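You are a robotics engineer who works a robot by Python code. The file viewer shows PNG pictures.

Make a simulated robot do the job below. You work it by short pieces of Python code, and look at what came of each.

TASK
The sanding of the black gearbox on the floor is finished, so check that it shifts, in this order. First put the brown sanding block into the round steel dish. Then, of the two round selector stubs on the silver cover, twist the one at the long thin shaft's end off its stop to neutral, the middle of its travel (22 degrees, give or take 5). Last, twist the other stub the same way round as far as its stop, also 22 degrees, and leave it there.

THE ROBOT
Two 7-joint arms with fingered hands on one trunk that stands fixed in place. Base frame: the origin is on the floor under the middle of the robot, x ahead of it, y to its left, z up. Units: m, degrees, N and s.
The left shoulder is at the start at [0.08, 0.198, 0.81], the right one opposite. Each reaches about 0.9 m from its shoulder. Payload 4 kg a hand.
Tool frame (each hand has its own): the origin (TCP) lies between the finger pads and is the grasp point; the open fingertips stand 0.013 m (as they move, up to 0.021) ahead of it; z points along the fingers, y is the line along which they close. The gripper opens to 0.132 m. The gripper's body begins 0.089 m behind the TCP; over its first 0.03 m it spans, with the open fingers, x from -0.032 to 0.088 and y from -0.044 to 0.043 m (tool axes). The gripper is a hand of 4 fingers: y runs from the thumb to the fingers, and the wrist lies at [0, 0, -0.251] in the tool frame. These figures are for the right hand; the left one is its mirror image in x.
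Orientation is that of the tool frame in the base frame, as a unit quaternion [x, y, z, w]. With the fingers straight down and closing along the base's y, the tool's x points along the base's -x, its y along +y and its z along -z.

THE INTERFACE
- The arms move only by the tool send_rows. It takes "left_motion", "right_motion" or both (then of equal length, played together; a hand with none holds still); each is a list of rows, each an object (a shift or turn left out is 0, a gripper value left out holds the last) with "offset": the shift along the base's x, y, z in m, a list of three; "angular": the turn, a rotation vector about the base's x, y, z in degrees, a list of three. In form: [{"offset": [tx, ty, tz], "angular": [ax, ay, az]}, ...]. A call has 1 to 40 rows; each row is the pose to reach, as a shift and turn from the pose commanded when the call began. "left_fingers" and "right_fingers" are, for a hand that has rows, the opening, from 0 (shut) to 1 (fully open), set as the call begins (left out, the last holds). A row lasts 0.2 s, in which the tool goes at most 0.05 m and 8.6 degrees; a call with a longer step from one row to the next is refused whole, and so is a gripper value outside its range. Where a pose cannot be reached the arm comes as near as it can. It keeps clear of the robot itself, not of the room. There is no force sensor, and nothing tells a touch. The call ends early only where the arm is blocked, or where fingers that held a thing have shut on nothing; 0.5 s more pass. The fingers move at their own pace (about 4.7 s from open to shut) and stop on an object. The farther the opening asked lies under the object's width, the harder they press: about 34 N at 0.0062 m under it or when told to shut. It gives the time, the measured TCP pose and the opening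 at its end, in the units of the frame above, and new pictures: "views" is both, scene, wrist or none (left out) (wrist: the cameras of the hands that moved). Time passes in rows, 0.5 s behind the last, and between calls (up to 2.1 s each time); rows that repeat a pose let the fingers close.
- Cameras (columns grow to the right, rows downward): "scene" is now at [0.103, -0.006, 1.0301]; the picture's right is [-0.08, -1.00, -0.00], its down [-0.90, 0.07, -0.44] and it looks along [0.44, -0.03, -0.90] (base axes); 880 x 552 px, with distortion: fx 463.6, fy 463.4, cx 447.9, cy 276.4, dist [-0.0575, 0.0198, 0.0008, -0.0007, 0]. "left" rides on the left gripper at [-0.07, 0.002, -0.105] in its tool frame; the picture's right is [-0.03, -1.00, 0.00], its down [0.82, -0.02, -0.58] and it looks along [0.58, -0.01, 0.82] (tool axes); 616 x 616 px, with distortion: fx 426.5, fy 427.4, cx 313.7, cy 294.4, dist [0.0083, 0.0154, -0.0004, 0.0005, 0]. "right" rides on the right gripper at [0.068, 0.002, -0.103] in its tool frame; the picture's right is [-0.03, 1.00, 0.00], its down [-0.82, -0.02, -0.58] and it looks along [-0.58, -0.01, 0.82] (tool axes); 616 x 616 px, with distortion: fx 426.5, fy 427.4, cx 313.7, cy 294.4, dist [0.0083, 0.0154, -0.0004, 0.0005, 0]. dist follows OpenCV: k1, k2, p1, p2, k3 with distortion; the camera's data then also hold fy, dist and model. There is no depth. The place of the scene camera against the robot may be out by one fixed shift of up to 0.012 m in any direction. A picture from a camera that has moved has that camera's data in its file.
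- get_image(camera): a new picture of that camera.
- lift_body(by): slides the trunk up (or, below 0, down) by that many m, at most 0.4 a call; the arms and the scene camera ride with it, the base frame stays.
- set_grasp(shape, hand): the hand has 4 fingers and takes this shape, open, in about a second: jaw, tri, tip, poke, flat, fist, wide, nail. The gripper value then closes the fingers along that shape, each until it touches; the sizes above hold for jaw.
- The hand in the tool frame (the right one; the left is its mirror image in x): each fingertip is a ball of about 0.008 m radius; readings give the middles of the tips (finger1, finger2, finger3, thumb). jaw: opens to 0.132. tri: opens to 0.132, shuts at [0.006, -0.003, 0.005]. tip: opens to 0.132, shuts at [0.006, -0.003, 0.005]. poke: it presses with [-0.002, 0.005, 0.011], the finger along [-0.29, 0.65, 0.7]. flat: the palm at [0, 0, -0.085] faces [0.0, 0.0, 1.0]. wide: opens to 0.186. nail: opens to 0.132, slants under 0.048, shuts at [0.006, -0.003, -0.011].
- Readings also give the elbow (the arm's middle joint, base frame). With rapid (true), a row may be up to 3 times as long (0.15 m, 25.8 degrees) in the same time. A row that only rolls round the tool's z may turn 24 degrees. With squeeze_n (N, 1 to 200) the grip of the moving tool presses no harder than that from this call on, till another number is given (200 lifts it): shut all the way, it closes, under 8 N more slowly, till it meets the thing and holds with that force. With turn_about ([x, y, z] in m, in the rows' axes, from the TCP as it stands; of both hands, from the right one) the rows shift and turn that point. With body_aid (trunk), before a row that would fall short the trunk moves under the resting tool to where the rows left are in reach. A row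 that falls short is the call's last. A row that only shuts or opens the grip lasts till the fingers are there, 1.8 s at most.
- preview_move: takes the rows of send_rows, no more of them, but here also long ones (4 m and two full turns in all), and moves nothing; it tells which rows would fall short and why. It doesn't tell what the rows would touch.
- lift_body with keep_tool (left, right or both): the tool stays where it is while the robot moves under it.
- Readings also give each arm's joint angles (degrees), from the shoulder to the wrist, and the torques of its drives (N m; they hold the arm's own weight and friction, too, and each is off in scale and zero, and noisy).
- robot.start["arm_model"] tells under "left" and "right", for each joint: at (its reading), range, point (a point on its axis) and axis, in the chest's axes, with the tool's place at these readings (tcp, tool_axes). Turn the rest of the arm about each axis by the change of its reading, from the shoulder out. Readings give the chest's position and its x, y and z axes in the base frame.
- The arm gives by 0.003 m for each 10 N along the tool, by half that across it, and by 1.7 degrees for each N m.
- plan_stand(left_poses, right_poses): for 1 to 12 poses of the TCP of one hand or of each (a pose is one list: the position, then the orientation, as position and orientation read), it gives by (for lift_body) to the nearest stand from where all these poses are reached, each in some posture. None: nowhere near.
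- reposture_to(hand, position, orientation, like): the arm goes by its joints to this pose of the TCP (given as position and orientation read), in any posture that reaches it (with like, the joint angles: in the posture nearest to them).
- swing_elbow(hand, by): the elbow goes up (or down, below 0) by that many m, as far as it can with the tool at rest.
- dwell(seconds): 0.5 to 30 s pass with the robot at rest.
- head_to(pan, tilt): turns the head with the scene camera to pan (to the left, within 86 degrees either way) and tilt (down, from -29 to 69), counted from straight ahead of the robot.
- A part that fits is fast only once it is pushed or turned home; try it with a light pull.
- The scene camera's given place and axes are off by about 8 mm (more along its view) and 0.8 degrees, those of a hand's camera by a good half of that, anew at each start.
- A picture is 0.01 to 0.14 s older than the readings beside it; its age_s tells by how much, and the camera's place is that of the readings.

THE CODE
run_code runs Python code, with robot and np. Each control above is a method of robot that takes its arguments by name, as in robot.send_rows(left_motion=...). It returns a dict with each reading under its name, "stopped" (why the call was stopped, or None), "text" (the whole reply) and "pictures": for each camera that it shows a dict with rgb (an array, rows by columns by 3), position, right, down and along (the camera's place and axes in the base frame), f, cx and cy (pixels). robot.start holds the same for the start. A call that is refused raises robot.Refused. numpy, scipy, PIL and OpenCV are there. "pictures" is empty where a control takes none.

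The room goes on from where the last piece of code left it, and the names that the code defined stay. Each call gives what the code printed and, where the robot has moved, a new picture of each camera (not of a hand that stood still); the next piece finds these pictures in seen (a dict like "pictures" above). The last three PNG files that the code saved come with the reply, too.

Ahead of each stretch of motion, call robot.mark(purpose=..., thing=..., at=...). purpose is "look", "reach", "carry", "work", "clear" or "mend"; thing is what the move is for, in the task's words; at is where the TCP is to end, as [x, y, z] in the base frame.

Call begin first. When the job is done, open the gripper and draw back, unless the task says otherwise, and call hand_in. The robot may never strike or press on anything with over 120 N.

Request:
begin()

```text
The code runs in /workdir/runs/start0.
t: 0.0
left_position: [0.3751, 0.1013, 0.4586]
left_orientation: [0.0, 1.0, 0.0, 0.001]
left_grip_width: 0.132
left_shape: jaw
left_fingertips: [[-0.0183, 0.0744, 0.005], [0.0179, 0.0737, 0.0049], [0.0181, -0.0739, 0.0048], [-0.0174, -0.0743, 0.0056]]
left_joint angles: [-18.2, -47.3, 92.6, 71.8, 109.3, 160.2, -142.6]
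left_joint torques: [-0.29, 4.78, 11.74, 5.73, -0.02, -0.04, -0.04]
left_elbow: [0.0981, 0.192, 0.6021]
right_position: [0.4194, -0.2999, 0.4104]
right_orientation: [0.0, 1.0, 0.0, -0.001]
right_grip_width: 0.1319
right_shape: jaw
right_fingertips: [[0.0186, 0.0742, 0.006], [-0.0182, 0.0737, 0.0047], [-0.0182, -0.0737, 0.0055], [0.018, -0.0734, 0.0053]]
right_joint angles: [16.8, -23.6, 63.5, 78.2, 105.8, 163.9, -1.0]
right_joint torques: [1.28, 9.2, 8.42, 4.25, 0.03, 0.01, -0.04]
right_elbow: [0.1432, -0.2176, 0.5515]
trunk travel left (down, up): [-0.22, 0.62]
chest position: [0.0015, -0.0004, 0.8102]
chest axes: [[1.0, 0.0, -0.0013], [0.0, 1.0, 0.0004], [0.0013, -0.0004, 1.0]]
head pan, tilt: [-4.5, 63.9]
at 0 s; pictures: scene, right, left
```

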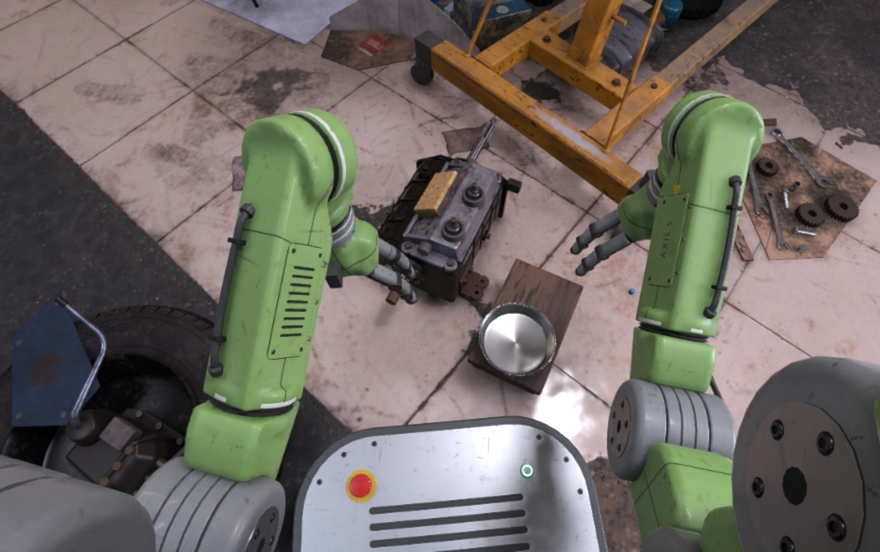

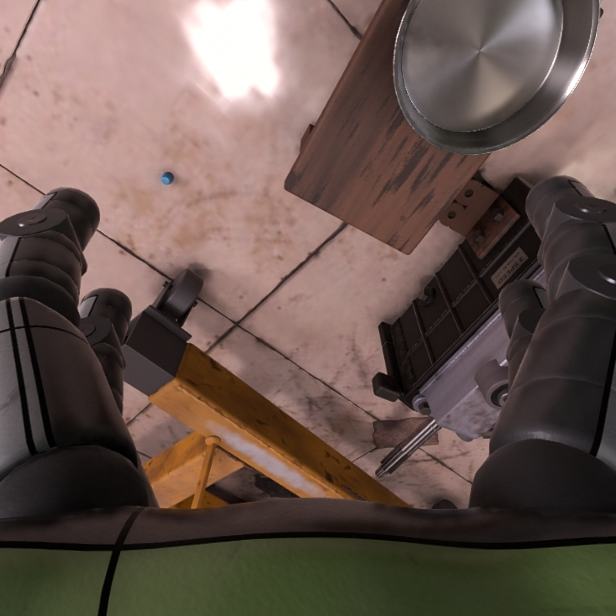

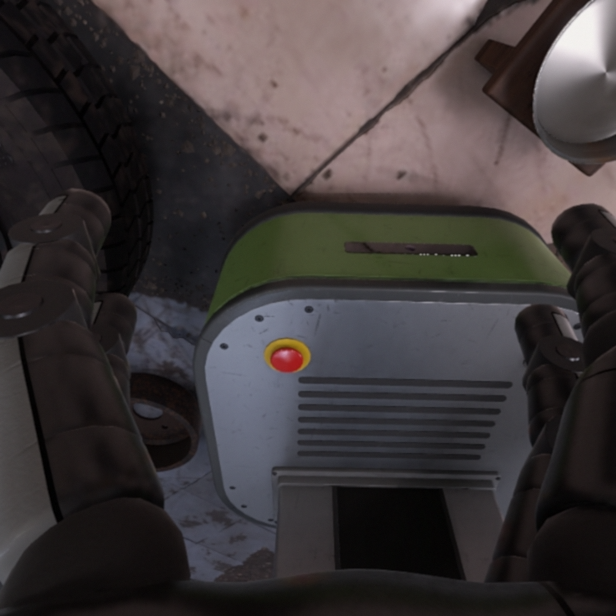

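```python
import cv2, json
from PIL import Image
S=robot.start
print(S.keys())
for k,p in S['pictures'].items():
    print(k,{a:b for a,b in p.items() if a!='rgb'})
print(json.dumps(S['arm_model'],default=lambda o:np.array(o).tolist()))
def crop(p,box,s,name):
    im=Image.fromarray(np.asarray(p['rgb']).astype(np.uint8)).crop(box)
    im=im.resize((im.width*s,im.height*s),Image.BICUBIC); im.save(name)
crop(S['pictures']['scene'],(370,100,550,320),5,'a.png')
crop(S['pictures']['right'],(350,150,616,500),3,'b.png')
```

```text
dict_keys(['stopped', 'text', 't', 'left_position', 'left_orientation', 'left_grip_width', 'left_shape', 'left_fingertips', 'left_joint angles', 'left_joint torques', 'left_elbow', 'right_position', 'right_orientation', 'right_grip_width', 'right_shape', 'right_fingertips', 'right_joint angles', 'right_joint torques', 'right_elbow', 'trunk travel left (down, up)', 'chest position', 'chest axes', 'head pan, tilt', 'pictures', 'arm_model'])
scene {'position': array([ 0.103 , -0.006 ,  1.0301]), 'right': array([-7.860e-02, -9.969e-01, -3.000e-04]), 'down': array([-0.8957,  0.0707, -0.439 ]), 'along': array([ 0.4377, -0.0343, -0.8985]), 'f': 463.6, 'cx': 447.9, 'cy': 276.4, 'fy': 463.4, 'dist': array([-0.0575,  0.0198,  0.0008, -0.0007,  0.    ]), 'model': 'radial', 'age_s': 0.035}
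right {'position': array([ 0.3507, -0.2991,  0.5133]), 'right': array([ 2.480e-02,  9.997e-01, -2.000e-04]), 'down': array([ 0.817 , -0.0201,  0.5763]), 'along': array([ 0.5761, -0.0145, -0.8172]), 'f': 426.5, 'cx': 313.7, 'cy': 294.4, 'fy': 427.4, 'dist': array([ 0.0083,  0.0154, -0.0004,  0.0005,  0.    ]), 'model': 'radial', 'age_s': 0.023}
left {'position': array([0.4433, 0.1021, 0.5642]), 'right': array([ 2.470e-02, -9.997e-01, -7.000e-04]), 'down': array([-0.8162, -0.0205,  0.5774]), 'along': array([-0.5773, -0.0138, -0.8165]), 'f': 426.5, 'cx': 313.7, 'cy': 294.4, 'fy': 427.4, 'dist': array([ 0.0083,  0.0154, -0.0004,  0.0005,  0.    ]), 'model': 'radial', 'age_s': 0.038}
{"left": {"at": [-18.16, -47.26, 92.56, 71.81, 109.26, 160.18, -142.58], "range": [[-107.0, 107.0], [-66.0, 124.0], [-26.0, 95.0], [2.0, 147.0], [-164.0, 164.0], [-164.0, 164.0], [-172.0, 172.0]], "point": [[0.0789, 0.1979, 0.1002], [0.079, 0.1978, 0.0002], [-0.0381, 0.2362, -0.114], [0.0995, 0.1911, -0.2063], [0.1977, 0.1589, -0.1937], [0.3731, 0.1014, -0.0989], [0.3732, 0.1013, -0.1689]], "axis": [[-0.0013, 0.0004, 1.0], [-0.3116, -0.9502, -0.0001], [-0.3116, -0.9502, -0.0001], [-0.3116, -0.9502, -0.0001], [-0.8452, 0.2772, -0.4569], [-0.6886, 0.5265, 0.4986], [-0.0017, 0.0007, 1.0]], "slides": [false, false, false, false, false, false, false], "tcp": [0.3735, 0.1012, -0.3503], "tool_axes": [[-1.0, -0.0001, -0.0017], [-0.0001, 1.0, -0.0007], [0.0017, -0.0007, -1.0]]}, "right": {"at": [16.78, -23.61, 63.5, 78.17, 105.83, 163.87, -0.96], "range": [[-107.0, 107.0], [-66.0, 124.0], [-26.0, 95.0], [2.0, 147.0], [-164.0, 164.0], [-164.0, 164.0], [-172.0, 172.0]], "point": [[0.0789, -0.1972, 0.1004], [0.079, -0.1972, 0.0003], [0.0148, -0.1779, -0.1537], [0.1445, -0.217, -0.2592], [0.2432, -0.2468, -0.245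], [0.4184, -0.2996, -0.1471], [0.4185, -0.2996, -0.2171]], "axis": [[0.0013, -0.0004, -1.0], [-0.2887, -0.9574, 0.0], [-0.2887, -0.9574, 0.0], [-0.2887, -0.9574, 0.0], [0.8442, -0.2546, 0.4716], [0.8666, -0.0147, -0.4987], [0.0016, -0.0003, -1.0]], "slides": [false, false, false, false, false, false, false], "tcp": [0.4188, -0.2997, -0.3984], "tool_axes": [[-1.0, 0.0001, -0.0016], [0.0001, 1.0, -0.0003], [0.0016, -0.0003, -1.0]]}}
at 0 s; pictures: a.png, b.png
```

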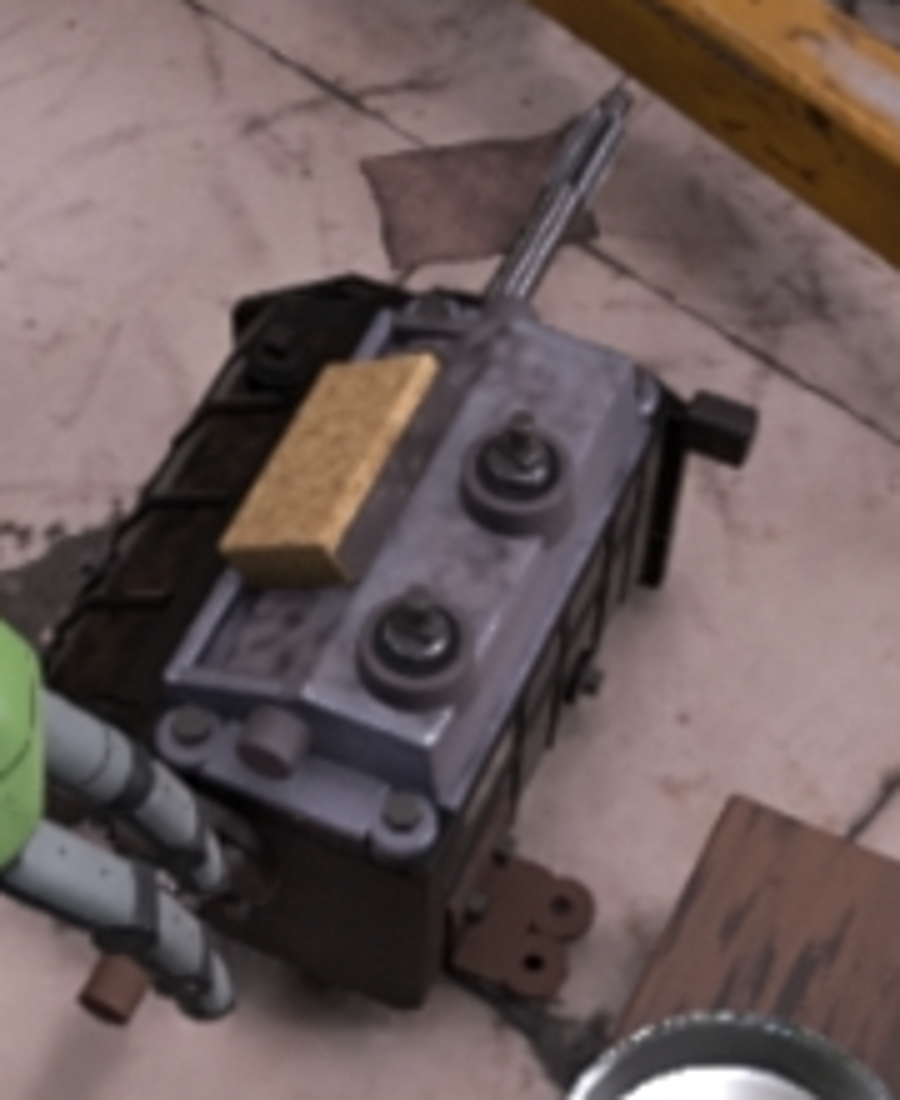

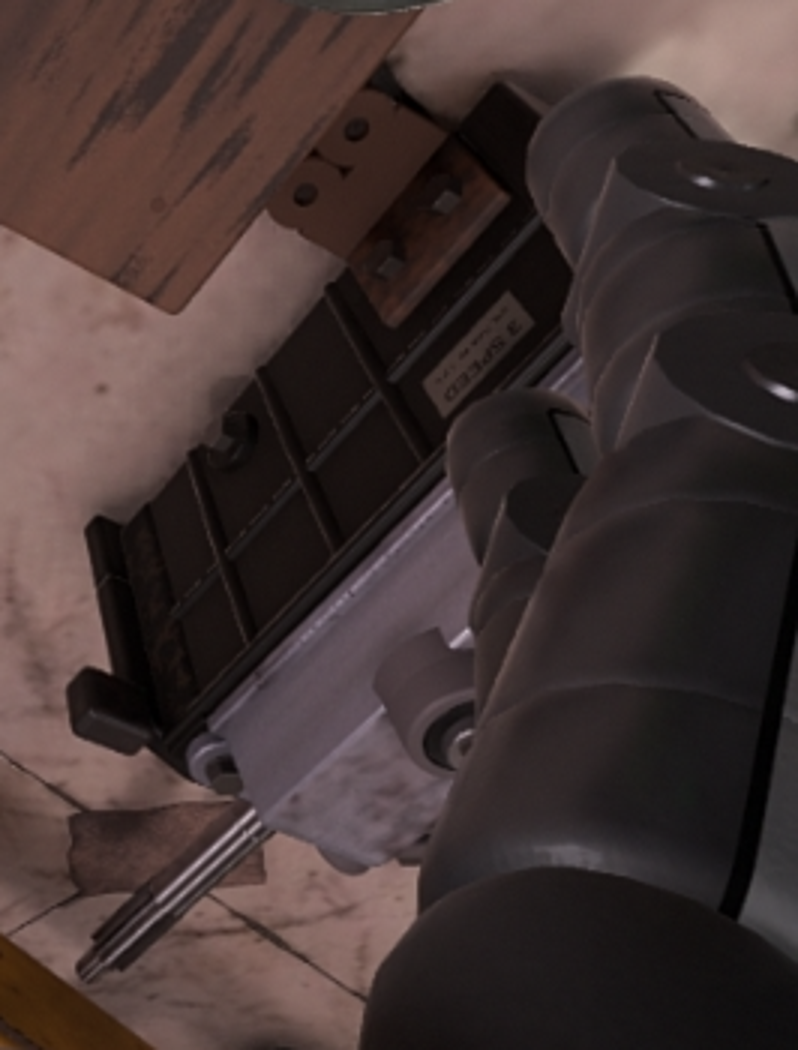

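```python
from scipy.spatial.transform import Rotation as R
from scipy.optimize import least_squares
def K(p): return np.array([[p['f'],0,p['cx']],[0,p['fy'],p['cy']],[0,0,1.]])
def Rc(p): return np.array([p['right'],p['down'],p['along']],float).T
def ray(p,uv):
    n=cv2.undistortPoints(np.array([[uv]],float),K(p),np.array(p['dist'],float))[0,0]
    d=Rc(p)@np.array([n[0],n[1],1.]); return np.array(p['position'],float),d/np.linalg.norm(d)
def atz(p,uv,z):
    o,d=ray(p,uv); return o+d*(z-o[2])/d[2]
def proj(p,X):
    X=np.atleast_2d(np.array(X,float)); c=(X-np.array(p['position']))@Rc(p)
    return cv2.projectPoints(c,np.zeros(3),np.zeros(3),K(p),np.array(p['dist'],float))[0][:,0]
def tri(*obs):
    A=np.zeros((3,3));b=np.zeros(3);rs=[ray(p,uv) for p,uv in obs]
    for o,d in rs:
        M=np.eye(3)-np.outer(d,d);A+=M;b+=M@o
    X=np.linalg.solve(A,b)
    return X,[float(np.linalg.norm((np.eye(3)-np.outer(d,d))@(X-o))) for o,d in rs]
np.set_printoptions(precision=4,suppress=True)
def avg(cam,n=6):
    ps=[]
    for i in range(n):
        r=robot.get_image(camera=cam); ps.append(r['pictures'][cam] if 'pictures' in r else r)
    p=dict(ps[-1]); p['rgb']=np.mean([np.asarray(q['rgb'],float) for q in ps],0); return p
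def crop(p,box,s,name,gam=1.0,marks=(),grid=0):
    a=np.clip(np.asarray(p['rgb'],float),0,255)
    a=(255*(a/255)**gam).astype(np.uint8)
    im=Image.fromarray(a).crop(box)
    im=np.array(im.resize((im.width*s,im.height*s),Image.BICUBIC))
    for u,v in marks:
        cv2.circle(im,(int(round((u-box[0]+.5)*s-.5)),int(round((v-box[1]+.5)*s-.5))),2,(255,0,0),-1)
    Image.fromarray(im).save(name)
def cu(box,s,x,y): return (box[0]+(x+.5)/s-.5, box[1]+(y+.5)/s-.5)
sc0=avg('scene'); r0=avg('right'); l0=avg('left')
A=lambda x,y:cu((370,100),5,x,y); B=lambda x,y:cu((350,150),3,x,y)
for n,a,b in [('shaft',A(622,92),B(88,972)),('h1',A(563,905),B(306,194)),('h2',A(534,962),B(356,129)),('bolt',A(645,385),B(226,778)),('woodc',A(735,797),B(175,312)),('woodc2',(583,288),(285,187)),('ball',(631.5,291.5),(167,178))]:
    print(n,tri((sc0,a),(r0,b)))
crop(sc0,(405,155,505,265),9,'a.png',0.8)
crop(sc0,(455,250,595,400),6,'b.png',0.8)
crop(r0,(270,0,616,270),3,'c.png',0.8)
```

```text
shaft (array([ 1.0307, -0.2045,  0.0898]), [0.0014893054699411292, 0.0014893054699410813])
h1 (array([ 0.5858, -0.1281,  0.0055]), [0.0015537245976075878, 0.0015537245976077025])
h2 (array([ 0.5584, -0.1109,  0.0018]), [0.0018465787423932267, 0.001846578742393233])
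bolt (array([ 0.7674, -0.1752,  0.1704]), [0.0016515082828637158, 0.0016515082828637954])
woodc (array([ 0.5877, -0.2008,  0.1017]), [0.0006905136691031382, 0.000690513669103093])
woodc2 (array([ 0.4988, -0.3309,  0.1194]), [0.002941862551765739, 0.0029418625517657706])
ball (array([ 0.5163, -0.4729,  0.0371]), [0.0036317388740490487, 0.003631738874048944])
at 0 s; pictures: a.png, b.png, c.png
```

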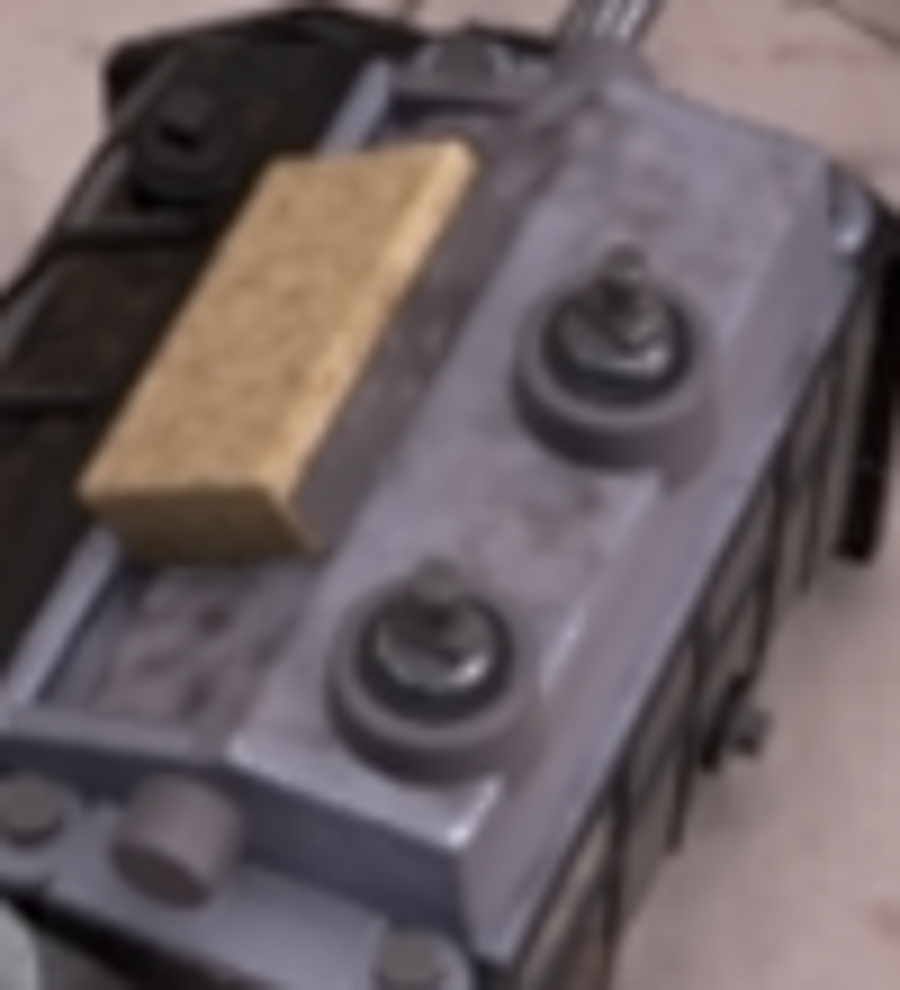

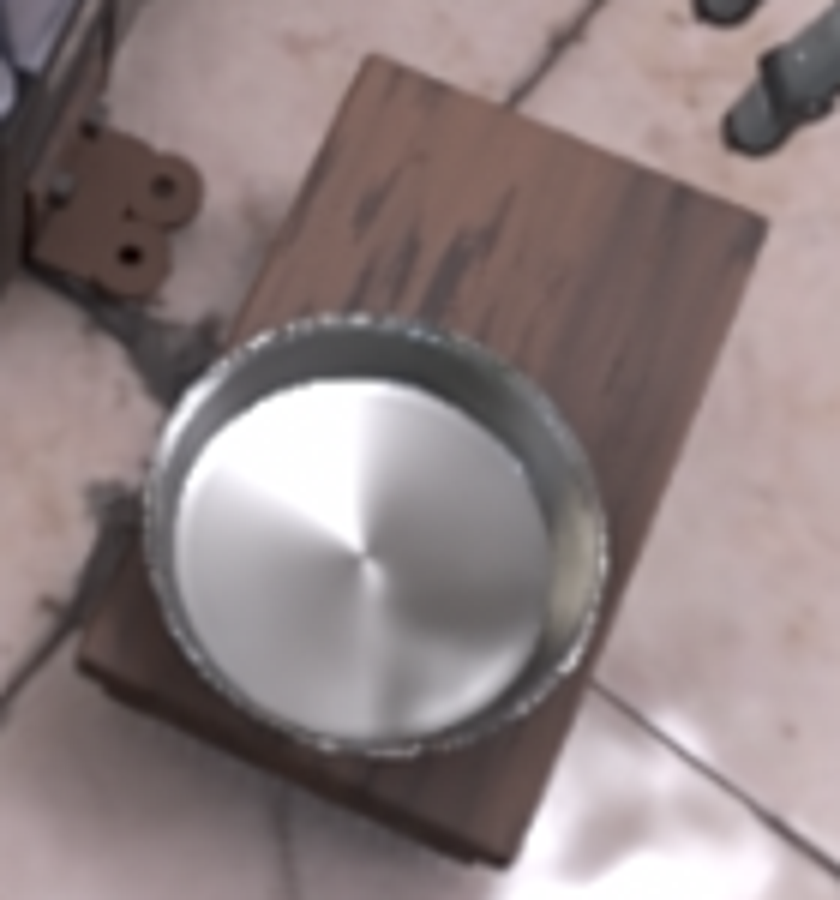

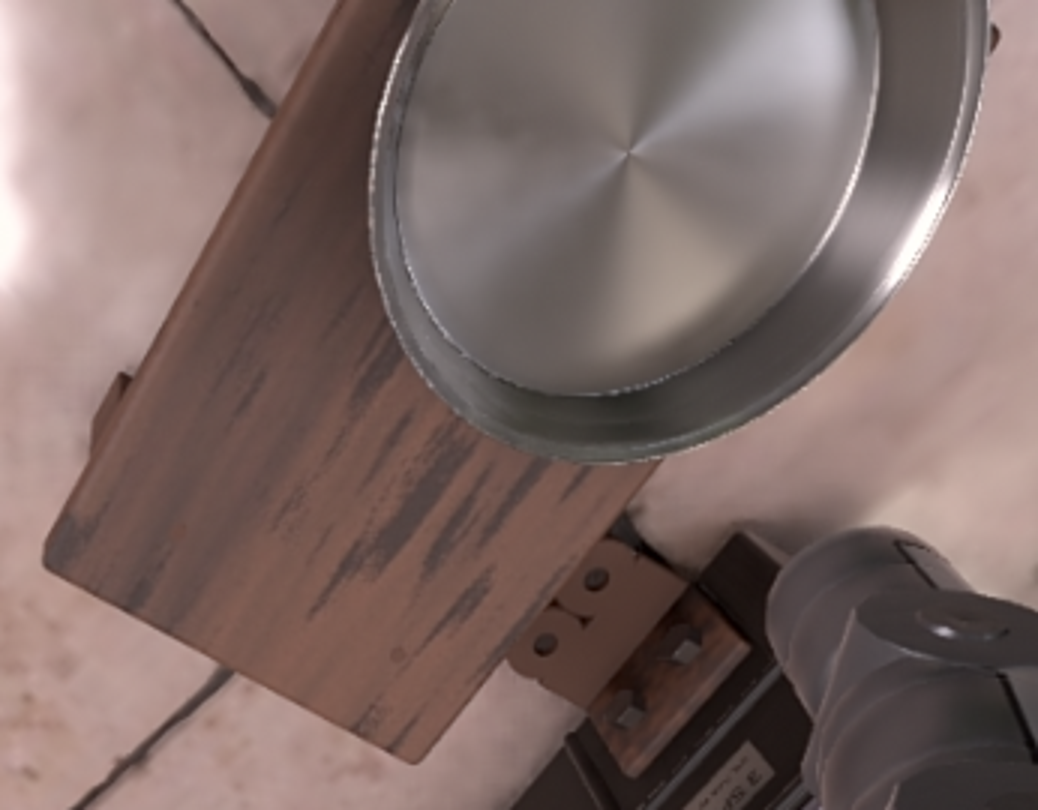

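```python
A=lambda x,y:cu((405,155),9,x,y); Bd=lambda x,y:cu((455,250),6,x,y); C=lambda x,y:cu((270,0),3,x,y)
print('dish',tri((sc0,Bd(367,560)),(r0,C(629,152))),tri((l0,(606,72)),(r0,C(629,152))),tri((l0,(606,72)),(sc0,Bd(367,560))))
print('cover corner',tri((sc0,A(828,160)),(r0,B(262,822))))
print('stub1 base',tri((sc0,A(617,350)),(r0,B(465,742))))
for z in (0.2,0.22,0.24,0.26):
    print(z,'s1',atz(sc0,A(617,345),z),'s2',atz(sc0,A(432,655),z),'blk',atz(sc0,A(275,322),z))
crop(l0,(466,0,616,200),5,'c.png',0.8)
crop(r0,(400,320,540,460),7,'b.png',0.7)
import inspect
print([m for m in dir(robot) if not m.startswith('_')])
```

```text
dish (array([ 0.3902, -0.1672,  0.1133]), [0.0038213381559057407, 0.0038213381559056635]) (array([ 0.3897, -0.1679,  0.1224]), [0.003090878754821269, 0.0030908787548212364]) (array([ 0.3856, -0.1683,  0.1188]), [0.0011138509662466719, 0.0011138509662467608])
cover corner (array([ 0.7604, -0.1675,  0.1966]), [0.0007777539386178041, 0.0007777539386178388])
stub1 base (array([ 0.6994, -0.1081,  0.2092]), [0.0012169135303081798, 0.0012169135303081772])
0.2 s1 [ 0.7062 -0.1088  0.2   ] s2 [ 0.6212 -0.0565  0.2   ] blk [ 0.7195 -0.0263  0.2   ]
0.22 s1 [ 0.6916 -0.1063  0.22  ] s2 [ 0.6087 -0.0553  0.22  ] blk [ 0.7047 -0.0258  0.22  ]
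0.24 s1 [ 0.6771 -0.1038  0.24  ] s2 [ 0.5962 -0.0541  0.24  ] blk [ 0.6898 -0.0253  0.24  ]
0.26 s1 [ 0.6626 -0.1014  0.26  ] s2 [ 0.5837 -0.0528  0.26  ] blk [ 0.675  -0.0248  0.26  ]
['Refused', 'start']
at 0 s; pictures: c.png, b.png
```

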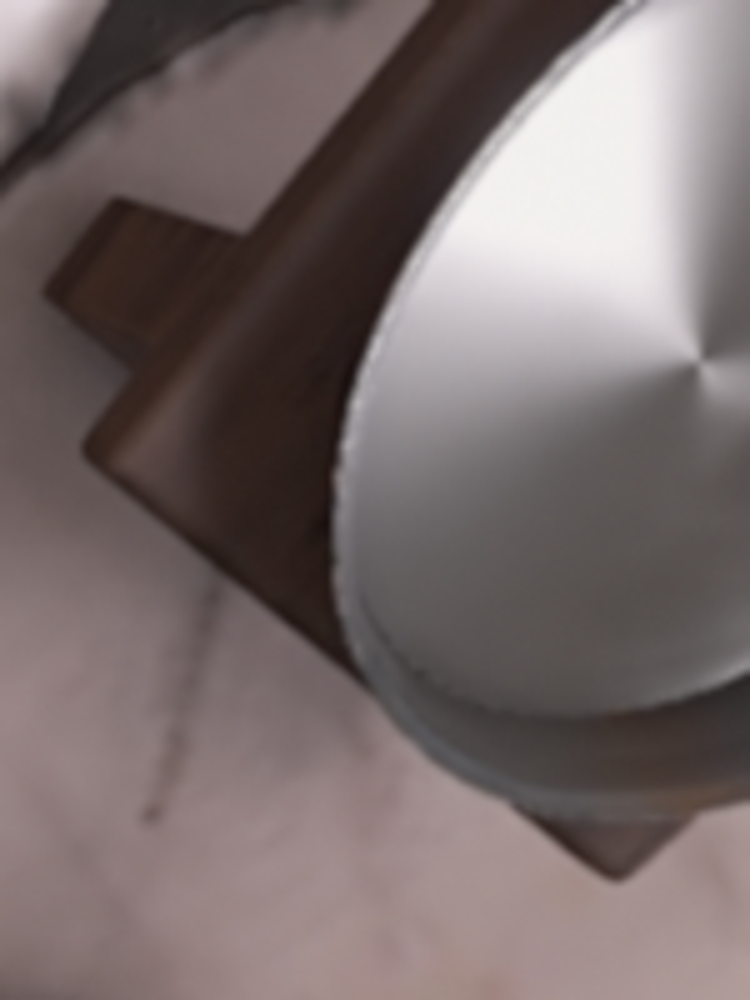

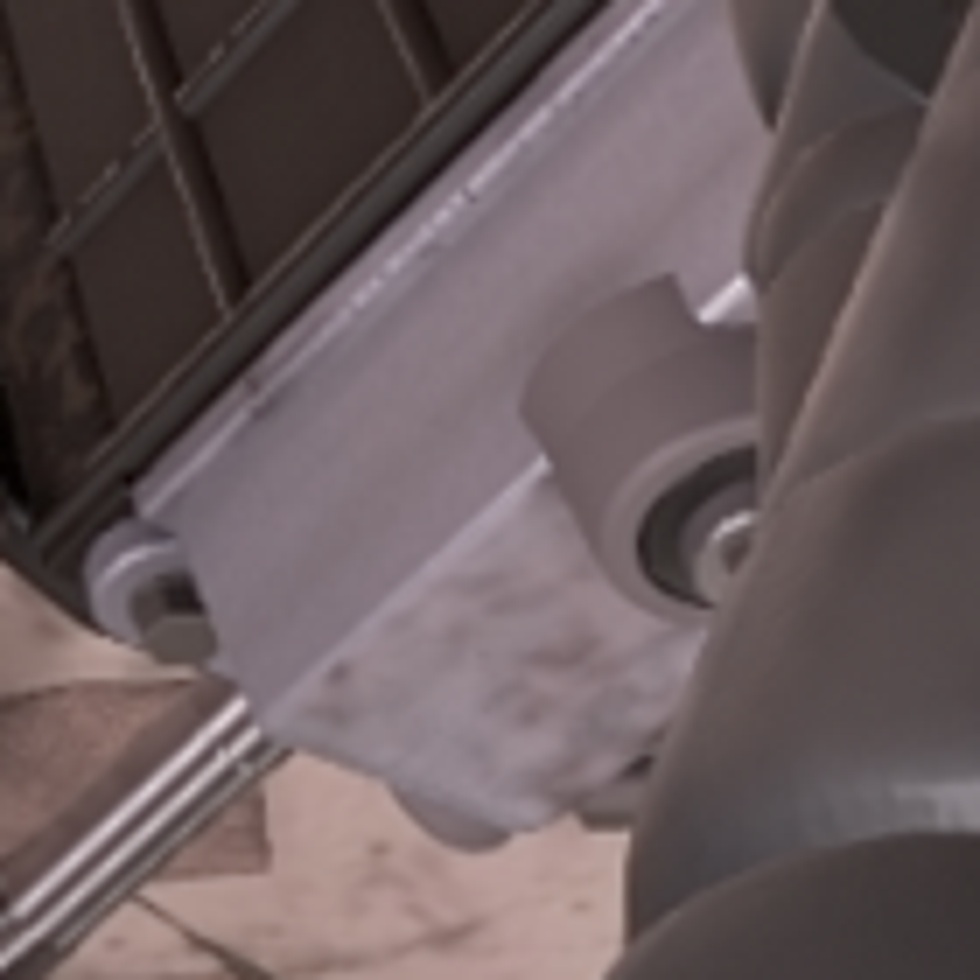

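```python
R0=R.from_quat([0,1,0,0])
def ori(yaw,roll=0,pitch=0):
    return R.from_euler('ZYX',[yaw,pitch,roll],degrees=True)*R0
def pose(p,r): return list(map(float,p))+list(map(float,r.as_quat()))
obs=[((-1,1,1),A(78,492)),((-1,-1,1),A(278,492)),((1,-1,1),A(448,142)),((1,1,1),A(270,160)),((-1,-1,-1),A(318,553)),((-1,1,-1),A(130,562))]
def boxpts(x,sg):
    return np.array(x[:3])+R.from_euler('ZYX',x[3:6],degrees=True).apply(np.array(sg)*np.array(x[6:9])/2)
def res(x):
    return np.r_[np.concatenate([proj(sc0,boxpts(x,s))[0]-uv for s,uv in obs]),(x[2]-0.2)*1000,x[4]*0.3]
f=least_squares(res,[0.71,-0.03,0.2,-31,0,-25,0.09,0.04,0.025]); print(f.x,f.fun)
for hand in ('right','left'):
    for nm,ps in [('blk',[pose([0.71,-0.03,0.205],ori(-31,-25))]),('blk0',[pose([0.71,-0.03,0.205],ori(-31,0))]),('blkp',[pose([0.71,-0.03,0.205],ori(-31,-25,-15))]),('dish',[pose([0.39,-0.167,0.135],ori(-31))]),('s1',[pose([0.70,-0.108,0.235],ori(y)) for y in(-55,-31,-9)]),('s2',[pose([0.61,-0.055,0.235],ori(y)) for y in(-55,-31,-9)])]:
        r=robot.plan_stand(**{hand+'_poses':ps}); print(hand,nm,r['text'])
```

```text
[  0.7107  -0.0296   0.2    -26.8797   1.0669 -30.3527   0.1115   0.0581
   0.0231] [ 0.4604  0.3916 -0.6342 -0.191   0.49    0.0797 -0.5353 -0.1117  0.1592
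  0.2498  0.0628 -0.4272 -0.      0.3201]
right blk by: None
right blk0 by: None
right blkp by: None
right dish by: -0.1
right s1 by: None
right s2 by: -0.2
left blk by: None
left blk0 by: None
left blkp by: None
left dish by: -0.2
left s1 by: None
left s2 by: -0.2
at 0 s; pictures: scene
```

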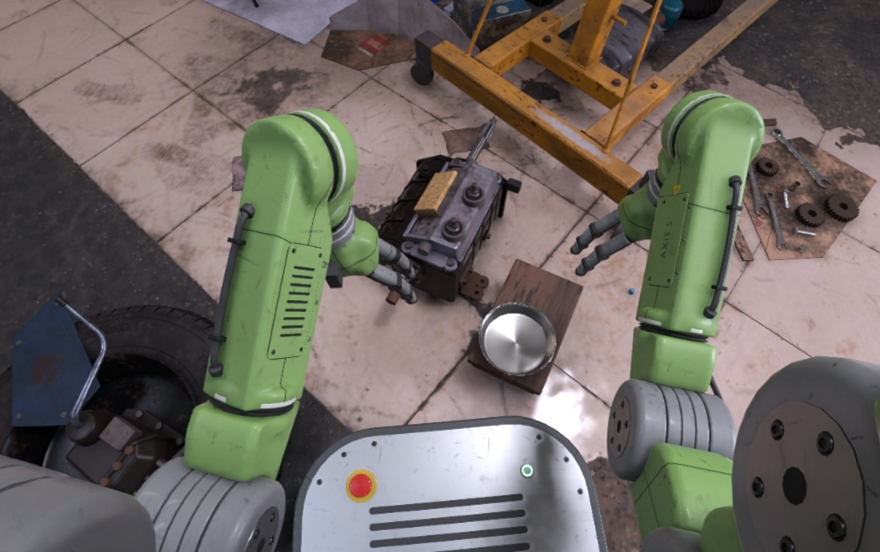

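```python
AM=S['arm_model']
def fk(hand,q,chest,links=False):
    m=AM[hand]; Rm=np.eye(3); t=np.zeros(3); pts=[]
    for i in range(7):
        a=np.array(m['axis'][i]);a=a/np.linalg.norm(a);p=np.array(m['point'][i])
        pts.append(Rm@p+t+chest)
        Ri=R.from_rotvec(a*np.radians(q[i]-m['at'][i])).as_matrix()
        t=t+Rm@(p-Ri@p); Rm=Rm@Ri
    P=Rm@np.array(m['tcp'])+t+chest; T=Rm@np.array(m['tool_axes']).T
    return (P,R.from_matrix(T),np.array(pts)) if links else (P,R.from_matrix(T))
def ik(hand,P,Rt,chest,q0=None,w=1e-5):
    m=AM[hand]; rg=np.array(m['range']); q0=np.array(m['at'] if q0 is None else q0,float)
    q0=np.clip(q0,rg[:,0]+1.01,rg[:,1]-1.01)
    def f(q):
        p,r=fk(hand,q,chest); return np.r_[p-P,0.2*(r*Rt.inv()).as_rotvec(),w*(q-q0)]
    s=least_squares(f,q0,bounds=(rg[:,0]+1,rg[:,1]-1),max_nfev=60)
    return s.x,np.linalg.norm(s.fun[:6])
ch0=np.array(S['chest position']); chL=ch0+[0,0,-0.21]
for h in AM:
    p=np.array(AM[h]['point']); print(h,np.linalg.norm(np.diff(p,axis=0),axis=1))
Rb=R.from_euler('ZYX',f.x[3:6],degrees=True)
for h in ('left','right'):
    for roll in (0,15,30):
        out=[]
        for lean in (0,10,20,30,40,50):
            Rt=Rb*R.from_euler('XY',[roll,-lean],degrees=True)*R0
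            q,e=ik(h,f.x[:3],Rt,chL); out.append((lean,round(e,4)))
        print(h,'roll',roll,out,q.round())
    for lean in (0,5,10,15,20):
        q,e=ik(h,np.array([0.70,-0.108,0.235]),R.from_euler('y',-lean,degrees=True)*ori(-27),chL); print(h,'s1',lean,round(e,4),q.round())
```

```text
left [0.1    0.168  0.1717 0.1041 0.2075 0.07  ]
right [0.1001 0.168  0.1717 0.1041 0.2075 0.07  ]
left roll 0 [(0, np.float64(0.0624)), (10, np.float64(0.0551)), (20, np.float64(0.0567)), (30, np.float64(0.0637)), (40, np.float64(0.0715)), (50, np.float64(0.0767))] [-19.  35. -12.  89. 163.  81. -99.]
left roll 15 [(0, np.float64(0.0363)), (10, np.float64(0.0173)), (20, np.float64(0.0147)), (30, np.float64(0.0235)), (40, np.float64(0.0348)), (50, np.float64(0.0448))] [ -19.   34.  -12.   88.  163.   77. -108.]
left roll 30 [(0, np.float64(0.0279)), (10, np.float64(0.0016)), (20, np.float64(0.0)), (30, np.float64(0.0)), (40, np.float64(0.0002)), (50, np.float64(0.0142))] [ -19.   32.  -12.   87.  163.   71. -116.]
left s1 0 0.0336 [ -26.   80.  -12.   19.  151.   95. -119.]
left s1 5 0.0217 [ -27.   80.  -12.   19.  150.   92. -117.]
left s1 10 0.01 [ -28.   79.  -12.   19.  149.   90. -115.]
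left s1 15 0.0001 [ -29.   71.   -2.   21.  146.   91. -114.]
left s1 20 0.0 [ -30.   55.   14.   26.  142.   93. -115.]
right roll 0 [(0, np.float64(0.0756)), (10, np.float64(0.0581)), (20, np.float64(0.0414)), (30, np.float64(0.026)), (40, np.float64(0.0124)), (50, np.float64(0.0012))] [-33.  66. -12.  19.  96.  90. 126.]
right roll 15 [(0, np.float64(0.0452)), (10, np.float64(0.0272)), (20, np.float64(0.0106)), (30, np.float64(0.0)), (40, np.float64(0.0)), (50, np.float64(0.0))] [-31.  38.  12.  41. 104.  91. 120.]
right roll 30 [(0, np.float64(0.0169)), (10, np.float64(0.0001)), (20, np.float64(0.0)), (30, np.float64(0.0)), (40, np.float64(0.0)), (50, np.float64(0.0))] [-29.  26.  19.  52. 114.  84. 126.]
right s1 0 0.0 [ -8.  63.   3.  29. 140. 118.  86.]
right s1 5 0.0 [ -9.  51.  13.  38. 138. 120.  84.]
right s1 10 0.0 [ -9.  43.  19.  44. 138. 119.  85.]
right s1 15 0.0 [ -9.  36.  23.  50. 139. 116.  87.]
right s1 20 0.0 [-10.  30.  27.  55. 140. 112.  89.]
at 0 s; pictures: none, as the robot has not moved
```

```python
chL=ch0+[0,0,-0.218]
blk=f.x.copy()
for off in (-0.015,-0.025):
  P=blk[:3]+Rb.apply([off,0,0.006])
  for nm,q0 in (('b1',[-19,60,0,30,150,90,-110]),('b2',[-19,60,0,30,55,-90,0])):
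    for roll in (0,5,10,15):
        out=[]
        for lean in (0,5,10,15,20):
            Rt=Rb*R.from_euler('XY',[roll,-lean],degrees=True)*R0
            q,e=ik('left',P,Rt,chL,q0); out.append((lean,float(round(e,4))))
            if lean==15: qq=q
        print(off,nm,'mis',roll,out,qq.round())
for yaw in (-27,-50):
    print('dish',ik('left',np.array([0.375,-0.15,0.135]),ori(yaw,0,-12),chL,[-50,30,30,50,50,-110,0]))
for P in ([0.57,-0.35,0.55],[0.60,-0.35,0.55]):
  for yaw in (0,45,60):
    print(P,yaw,ik('right',np.array(P),ori(yaw),ch0))
```

```text
-0.015 b1 mis 0 [(0, 0.0498), (5, 0.0451), (10, 0.0434), (15, 0.0444), (20, 0.0474)] [ -11.   59.  -12.   55.  163.  116. -136.]
-0.015 b1 mis 5 [(0, 0.0396), (5, 0.0331), (10, 0.0301), (15, 0.0305), (20, 0.0335)] [ -12.   60.  -12.   54.  163.  113. -136.]
-0.015 b1 mis 10 [(0, 0.0311), (5, 0.0222), (10, 0.0171), (15, 0.0166), (20, 0.0196)] [ -12.   60.  -12.   52.  163.  110. -135.]
-0.015 b1 mis 15 [(0, 0.0253), (5, 0.0135), (10, 0.005), (15, 0.0028), (20, 0.0057)] [ -13.   62.  -12.   49.  163.  107. -135.]
-0.015 b2 mis 0 [(0, 0.0383), (5, 0.0258), (10, 0.0134), (15, 0.0011), (20, 0.0)] [ -7.  74. -12.  19.  62. -94.  97.]
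-0.015 b2 mis 5 [(0, 0.0335), (5, 0.0208), (10, 0.0082), (15, 0.0), (20, 0.0)] [ -9.  67.   9.   3.  55. -88.  95.]
-0.015 b2 mis 10 [(0, 0.0291), (5, 0.0163), (10, 0.0035), (15, 0.0), (20, 0.0)] [-11.  59.  21.   3.  50. -89.  98.]
-0.015 b2 mis 15 [(0, 0.0252), (5, 0.0122), (10, 0.0), (15, 0.0), (20, 0.0)] [-13.  54.  28.   3.  45. -89. 101.]
-0.025 b1 mis 0 [(0, 0.0433), (5, 0.039), (10, 0.0379), (15, 0.0397), (20, 0.0435)] [ -10.   58.  -12.   57.  163.  119. -138.]
-0.025 b1 mis 5 [(0, 0.0331), (5, 0.0268), (10, 0.0245), (15, 0.0258), (20, 0.0297)] [ -11.   58.  -12.   56.  163.  116. -137.]
-0.025 b1 mis 10 [(0, 0.0247), (5, 0.0157), (10, 0.0113), (15, 0.0119), (20, 0.0159)] [ -12.   59.  -12.   55.  163.  113. -137.]
-0.025 b1 mis 15 [(0, 0.0192), (5, 0.007), (10, 0.0), (15, 0.0), (20, 0.0021)] [ -12.   52.    5.   44.  163.  109. -136.]
-0.025 b2 mis 0 [(0, 0.0325), (5, 0.0199), (10, 0.0075), (15, 0.0), (20, 0.0)] [ -7.  64.  11.   3.  61. -92.  94.]
-0.025 b2 mis 5 [(0, 0.0276), (5, 0.0149), (10, 0.0023), (15, 0.0), (20, 0.0)] [ -9.  56.  23.   3.  56. -92.  98.]
-0.025 b2 mis 10 [(0, 0.0231), (5, 0.0103), (10, 0.0), (15, 0.0), (20, 0.0)] [-11.  51.  30.   3.  51. -92. 100.]
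-0.025 b2 mis 15 [(0, 0.0192), (5, 0.0062), (10, 0.0), (15, 0.0), (20, 0.0)] [-12.  48.  35.   3.  46. -92. 102.]
dish (array([ -52.5802,  -13.0712,   56.7433,   62.0926,   33.9074, -116.6658,
        153.6851]), np.float64(6.470514889658352e-06))
dish (array([ -49.7057,  -13.5081,   55.5911,   64.361 ,   38.7748, -116.0047,
        128.3987]), np.float64(5.506024011440093e-06))
[0.57, -0.35, 0.55] 0 (array([ 17.2843,  20.2876,  70.1831,  27.2875, 106.6367, 163.    ,
        -0.6569]), np.float64(5.333712162280008e-06))
[0.57, -0.35, 0.55] 45 (array([ 17.2873,  20.2212,  70.6618,  26.6479, 107.4736, 162.1052,
       -44.8228]), np.float64(5.574753390602112e-06))
[0.57, -0.35, 0.55] 60 (array([ 17.2884,  20.0844,  71.906 ,  24.9257, 109.541 , 159.868 ,
       -57.7564]), np.float64(5.851026663894505e-06))
[0.6, -0.35, 0.55] 0 (array([ 16.3408,  30.2624,  55.9619,  31.5338, 106.6382, 163.    ,
         0.2873]), np.float64(5.105611877148654e-06))
[0.6, -0.35, 0.55] 45 (array([ 16.3434,  29.944 ,  57.7843,  29.2361, 109.3889, 160.0356,
       -41.9645]), np.float64(5.445675377909507e-06))
[0.6, -0.35, 0.55] 60 (array([ 16.3445,  29.7285,  59.2685,  27.2882, 111.4325, 157.7862,
       -54.9219]), np.float64(5.708665661387234e-06))
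at 0 s; pictures: none, as the robot has not moved
```

```python
from scipy.spatial.transform import Slerp
from scipy.interpolate import PchipInterpolator
CMD={h:(np.array(S[h+'_position']),R.from_quat(S[h+'_orientation'])) for h in ('left','right')}
def path(hand,wps,v=0.035,w=6.5,n=None):
    p0,q0=CMD[hand]
    P=np.array([p0]+[np.array(p,float) for p,_ in wps]); RV=np.array([np.zeros(3)]+[(q*q0.inv()).as_rotvec(degrees=True) for _,q in wps])
    d=np.maximum(np.linalg.norm(np.diff(P,axis=0),axis=1)/v,np.linalg.norm(np.diff(RV,axis=0),axis=1)/w)+1e-6
    s=np.r_[0,np.cumsum(d)]; n=n or max(2,int(np.ceil(s[-1]*1.3)))
    t=np.arange(1,n+1)/n; u=(0.45*t+0.55*(0.5-0.5*np.cos(np.pi*t)))*s[-1]
    Pi=PchipInterpolator(s,P)(u); Ri=PchipInterpolator(s,RV)(u)
    return [{'offset':(a-p0).tolist(),'angular':b.tolist()} for a,b in zip(Pi,Ri)]
def show(r,hand):
    p=np.array(r[hand+'_position']); q=R.from_quat(r[hand+'_orientation'])
    print(hand,'t',r['t'],'stopped',r['stopped'],'pos',p,'ypr',(q*R0.inv()).as_euler('ZYX',degrees=True).round(2),'err',(p-CMD[hand][0]).round(4),(q*CMD[hand][1].inv()).as_rotvec(degrees=True).round(2),'grip',r[hand+'_grip_width'])
    print('  q',r[hand+'_joint angles'],'tau',r[hand+'_joint torques'],'chest',r['chest position'],'tips',r[hand+'_fingertips'])
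def go(hand,wps,fingers=None,v=0.035,w=6.5,n=None,preview=False,**kw):
    global last
    a={hand+'_motion':path(hand,wps,v,w,n)}
    if preview:
        print(robot.preview_move(**a)['text']); return
    if fingers is not None: a[hand+'_fingers']=float(fingers)
    r=robot.send_rows(**a,**kw); last=r
    CMD[hand]=(np.array(wps[-1][0],float),wps[-1][1]); show(r,hand)
    if r['stopped']: print(r['text'])
    return r
def camat(hand,P,Rt):
    p=dict(S['pictures'][hand]); Rs=R.from_quat(S[hand+'_orientation']); D=Rt*Rs.inv()
    p['position']=np.array(P)+D.apply(p['position']-np.array(S[hand+'_position']))
    for k in ('right','down','along'): p[k]=D.apply(p[k])
    return p
W=([0.58,-0.35,0.55],ori(55,-5))
W=(W[0],R.from_euler('y',-5,degrees=True)*ori(55))
print(proj(camat('right',*W),[[0.7,-0.108,0.23],[0.61,-0.055,0.23],blk[:3]]))
go('right',[W],preview=True)
```

```text
[[370.102  302.2891]
 [456.0259 299.13  ]
 [392.5214 328.1967]]
every row is in reach
right fingertips at the last pose, as now bent (base frame): [[0.51, -0.322, 0.539], [0.53, -0.293, 0.541], [0.651, -0.378, 0.552], [0.631, -0.407, 0.55]]
at 0 s; pictures: scene
```

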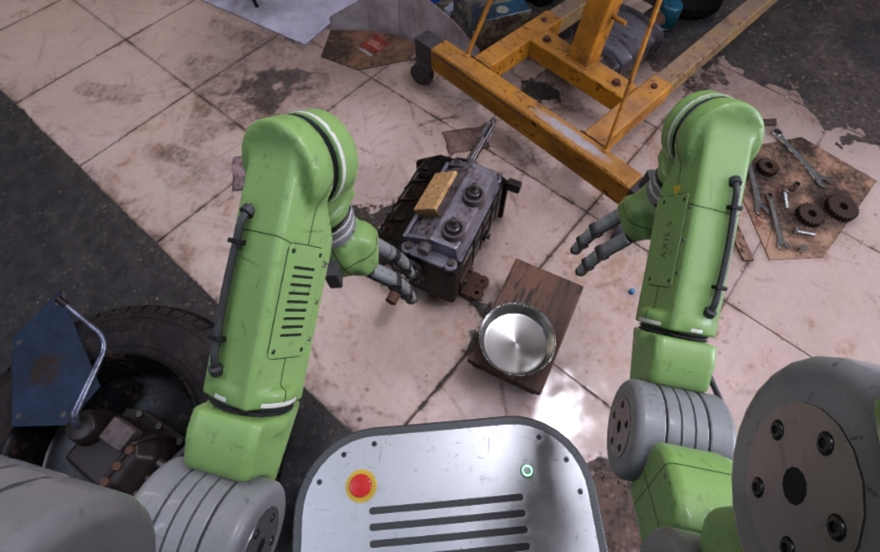

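```python
W=([0.585,-0.345,0.56],R.from_euler('y',-5,degrees=True)*ori(63))
print(proj(camat('right',np.array(W[0])-[0,0,0.22],W[1]),[[0.7,-0.108,0.23],[0.61,-0.055,0.23],blk[:3]]))
robot.mark(purpose='reach',thing='selector stubs on the gearbox',at=W[0])
r=go('right',[W])
r1=avg('right'); sc1=avg('scene')
robot.mark(purpose='reach',thing='gearbox and sanding block',at=[0.585,-0.345,0.34])
r=robot.lift_body(by=-0.219); print(r['text'])
r2=avg('right'); sc2=avg('scene')
```

```text
[[338.4112 454.4142]
 [460.3232 465.6471]
 [364.1264 470.5934]]
right t 3.6 stopped None pos [ 0.5859 -0.3445  0.5601] ypr [63.07 -2.2  -4.31] err [0.0009 0.0005 0.0001] [ 0.01  0.16 -0.01] grip 0.1319
  q [16.9, 19.0, 72.3, 28.7, 116.0, 154.4, -54.9] tau [0.91, 18.64, 9.33, 4.08, -0.04, 0.05, -0.07] chest [0.0007, -0.0005, 0.8091] tips [[0.0186, 0.0742, 0.006], [-0.0182, 0.0737, 0.0047], [-0.0182, -0.0737, 0.0055], [0.018, -0.0734, 0.0053]]
t: 6.9
left_position: [0.3753, 0.1005, 0.2405]
left_orientation: [0.0, 1.0, 0.0, 0.0]
left_grip_width: 0.132
left_shape: jaw
left_fingertips: [[-0.0183, 0.0744, 0.005], [0.0179, 0.0737, 0.0049], [0.0181, -0.0739, 0.0048], [-0.0174, -0.0743, 0.0056]]
left_joint angles: [-18.2, -46.1, 90.3, 73.1, 108.7, 160.7, -143.1]
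left_joint torques: [-0.39, 5.41, 11.58, 5.85, 0.09, -0.12, 0.04]
left_elbow: [0.1008, 0.189, 0.3868]
right_position: [0.5835, -0.3451, 0.3426]
right_orientation: [-0.522, 0.852, -0.022, 0.036]
right_grip_width: 0.1319
right_shape: jaw
right_fingertips: [[0.0186, 0.0742, 0.006], [-0.0182, 0.0737, 0.0047], [-0.0182, -0.0737, 0.0055], [0.018, -0.0734, 0.0053]]
right_joint angles: [17.0, 18.7, 70.8, 30.7, 115.6, 154.8, -55.3]
right_joint torques: [1.21, 18.94, 9.16, 4.46, 0.08, -0.06, -0.02]
right_elbow: [0.2932, -0.2624, 0.4708]
trunk travel left (down, up): [-0.001, 0.839]
chest position: [-0.0002, -0.0006, 0.5961]
chest axes: [[1.0, 0.0, -0.002], [0.0, 1.0, 0.0006], [0.002, -0.0006, 1.0]]
head pan, tilt: [-4.5, 63.9]
at 7 s; pictures: scene, right, left
```

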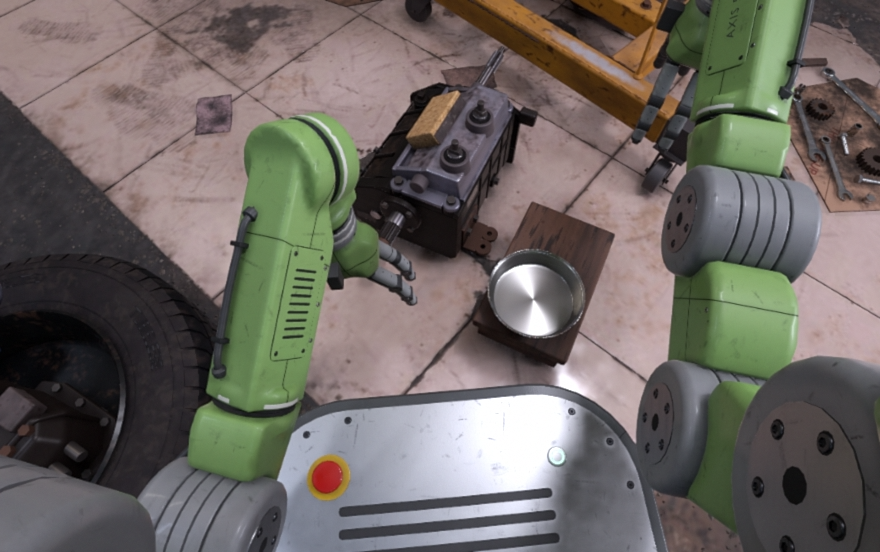

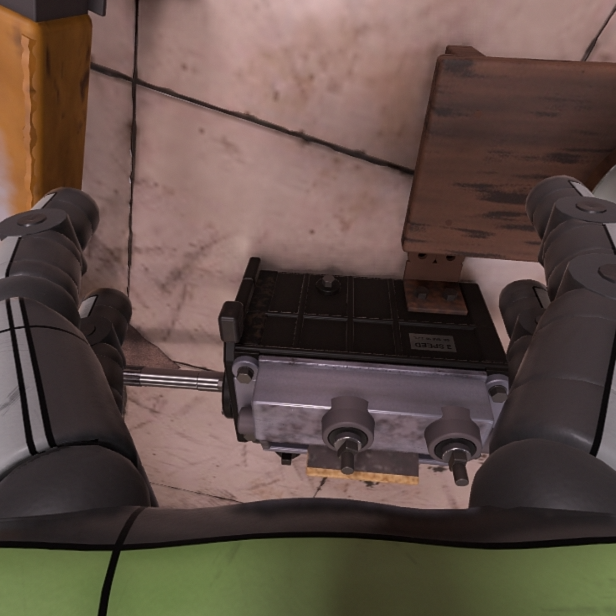

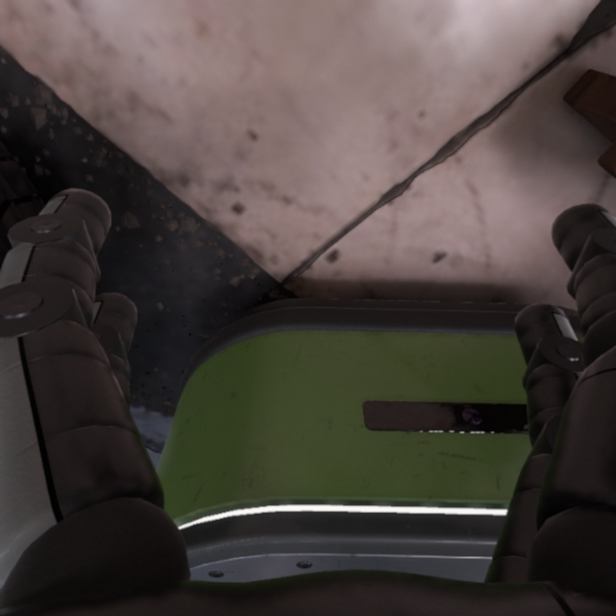

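```python
for h in ('left','right'): CMD[h]=(np.array(r[h+'_position']),R.from_quat(r[h+'_orientation']))
st2=r
crop(sc2,(385,75,525,215),7,'a.png',0.8)
crop(r2,(290,380,500,500),6,'b.png',0.7)
print(proj(r1,[[0.7,-0.108,0.23],[0.61,-0.055,0.23],blk[:3]]))
crop(r1,(275,235,475,365),6,'c.png',0.7)
```

```text
[[341.8378 297.2081]
 [424.2133 303.462 ]
 [359.6955 326.0103]]
at 7 s; pictures: a.png, b.png, c.png
```

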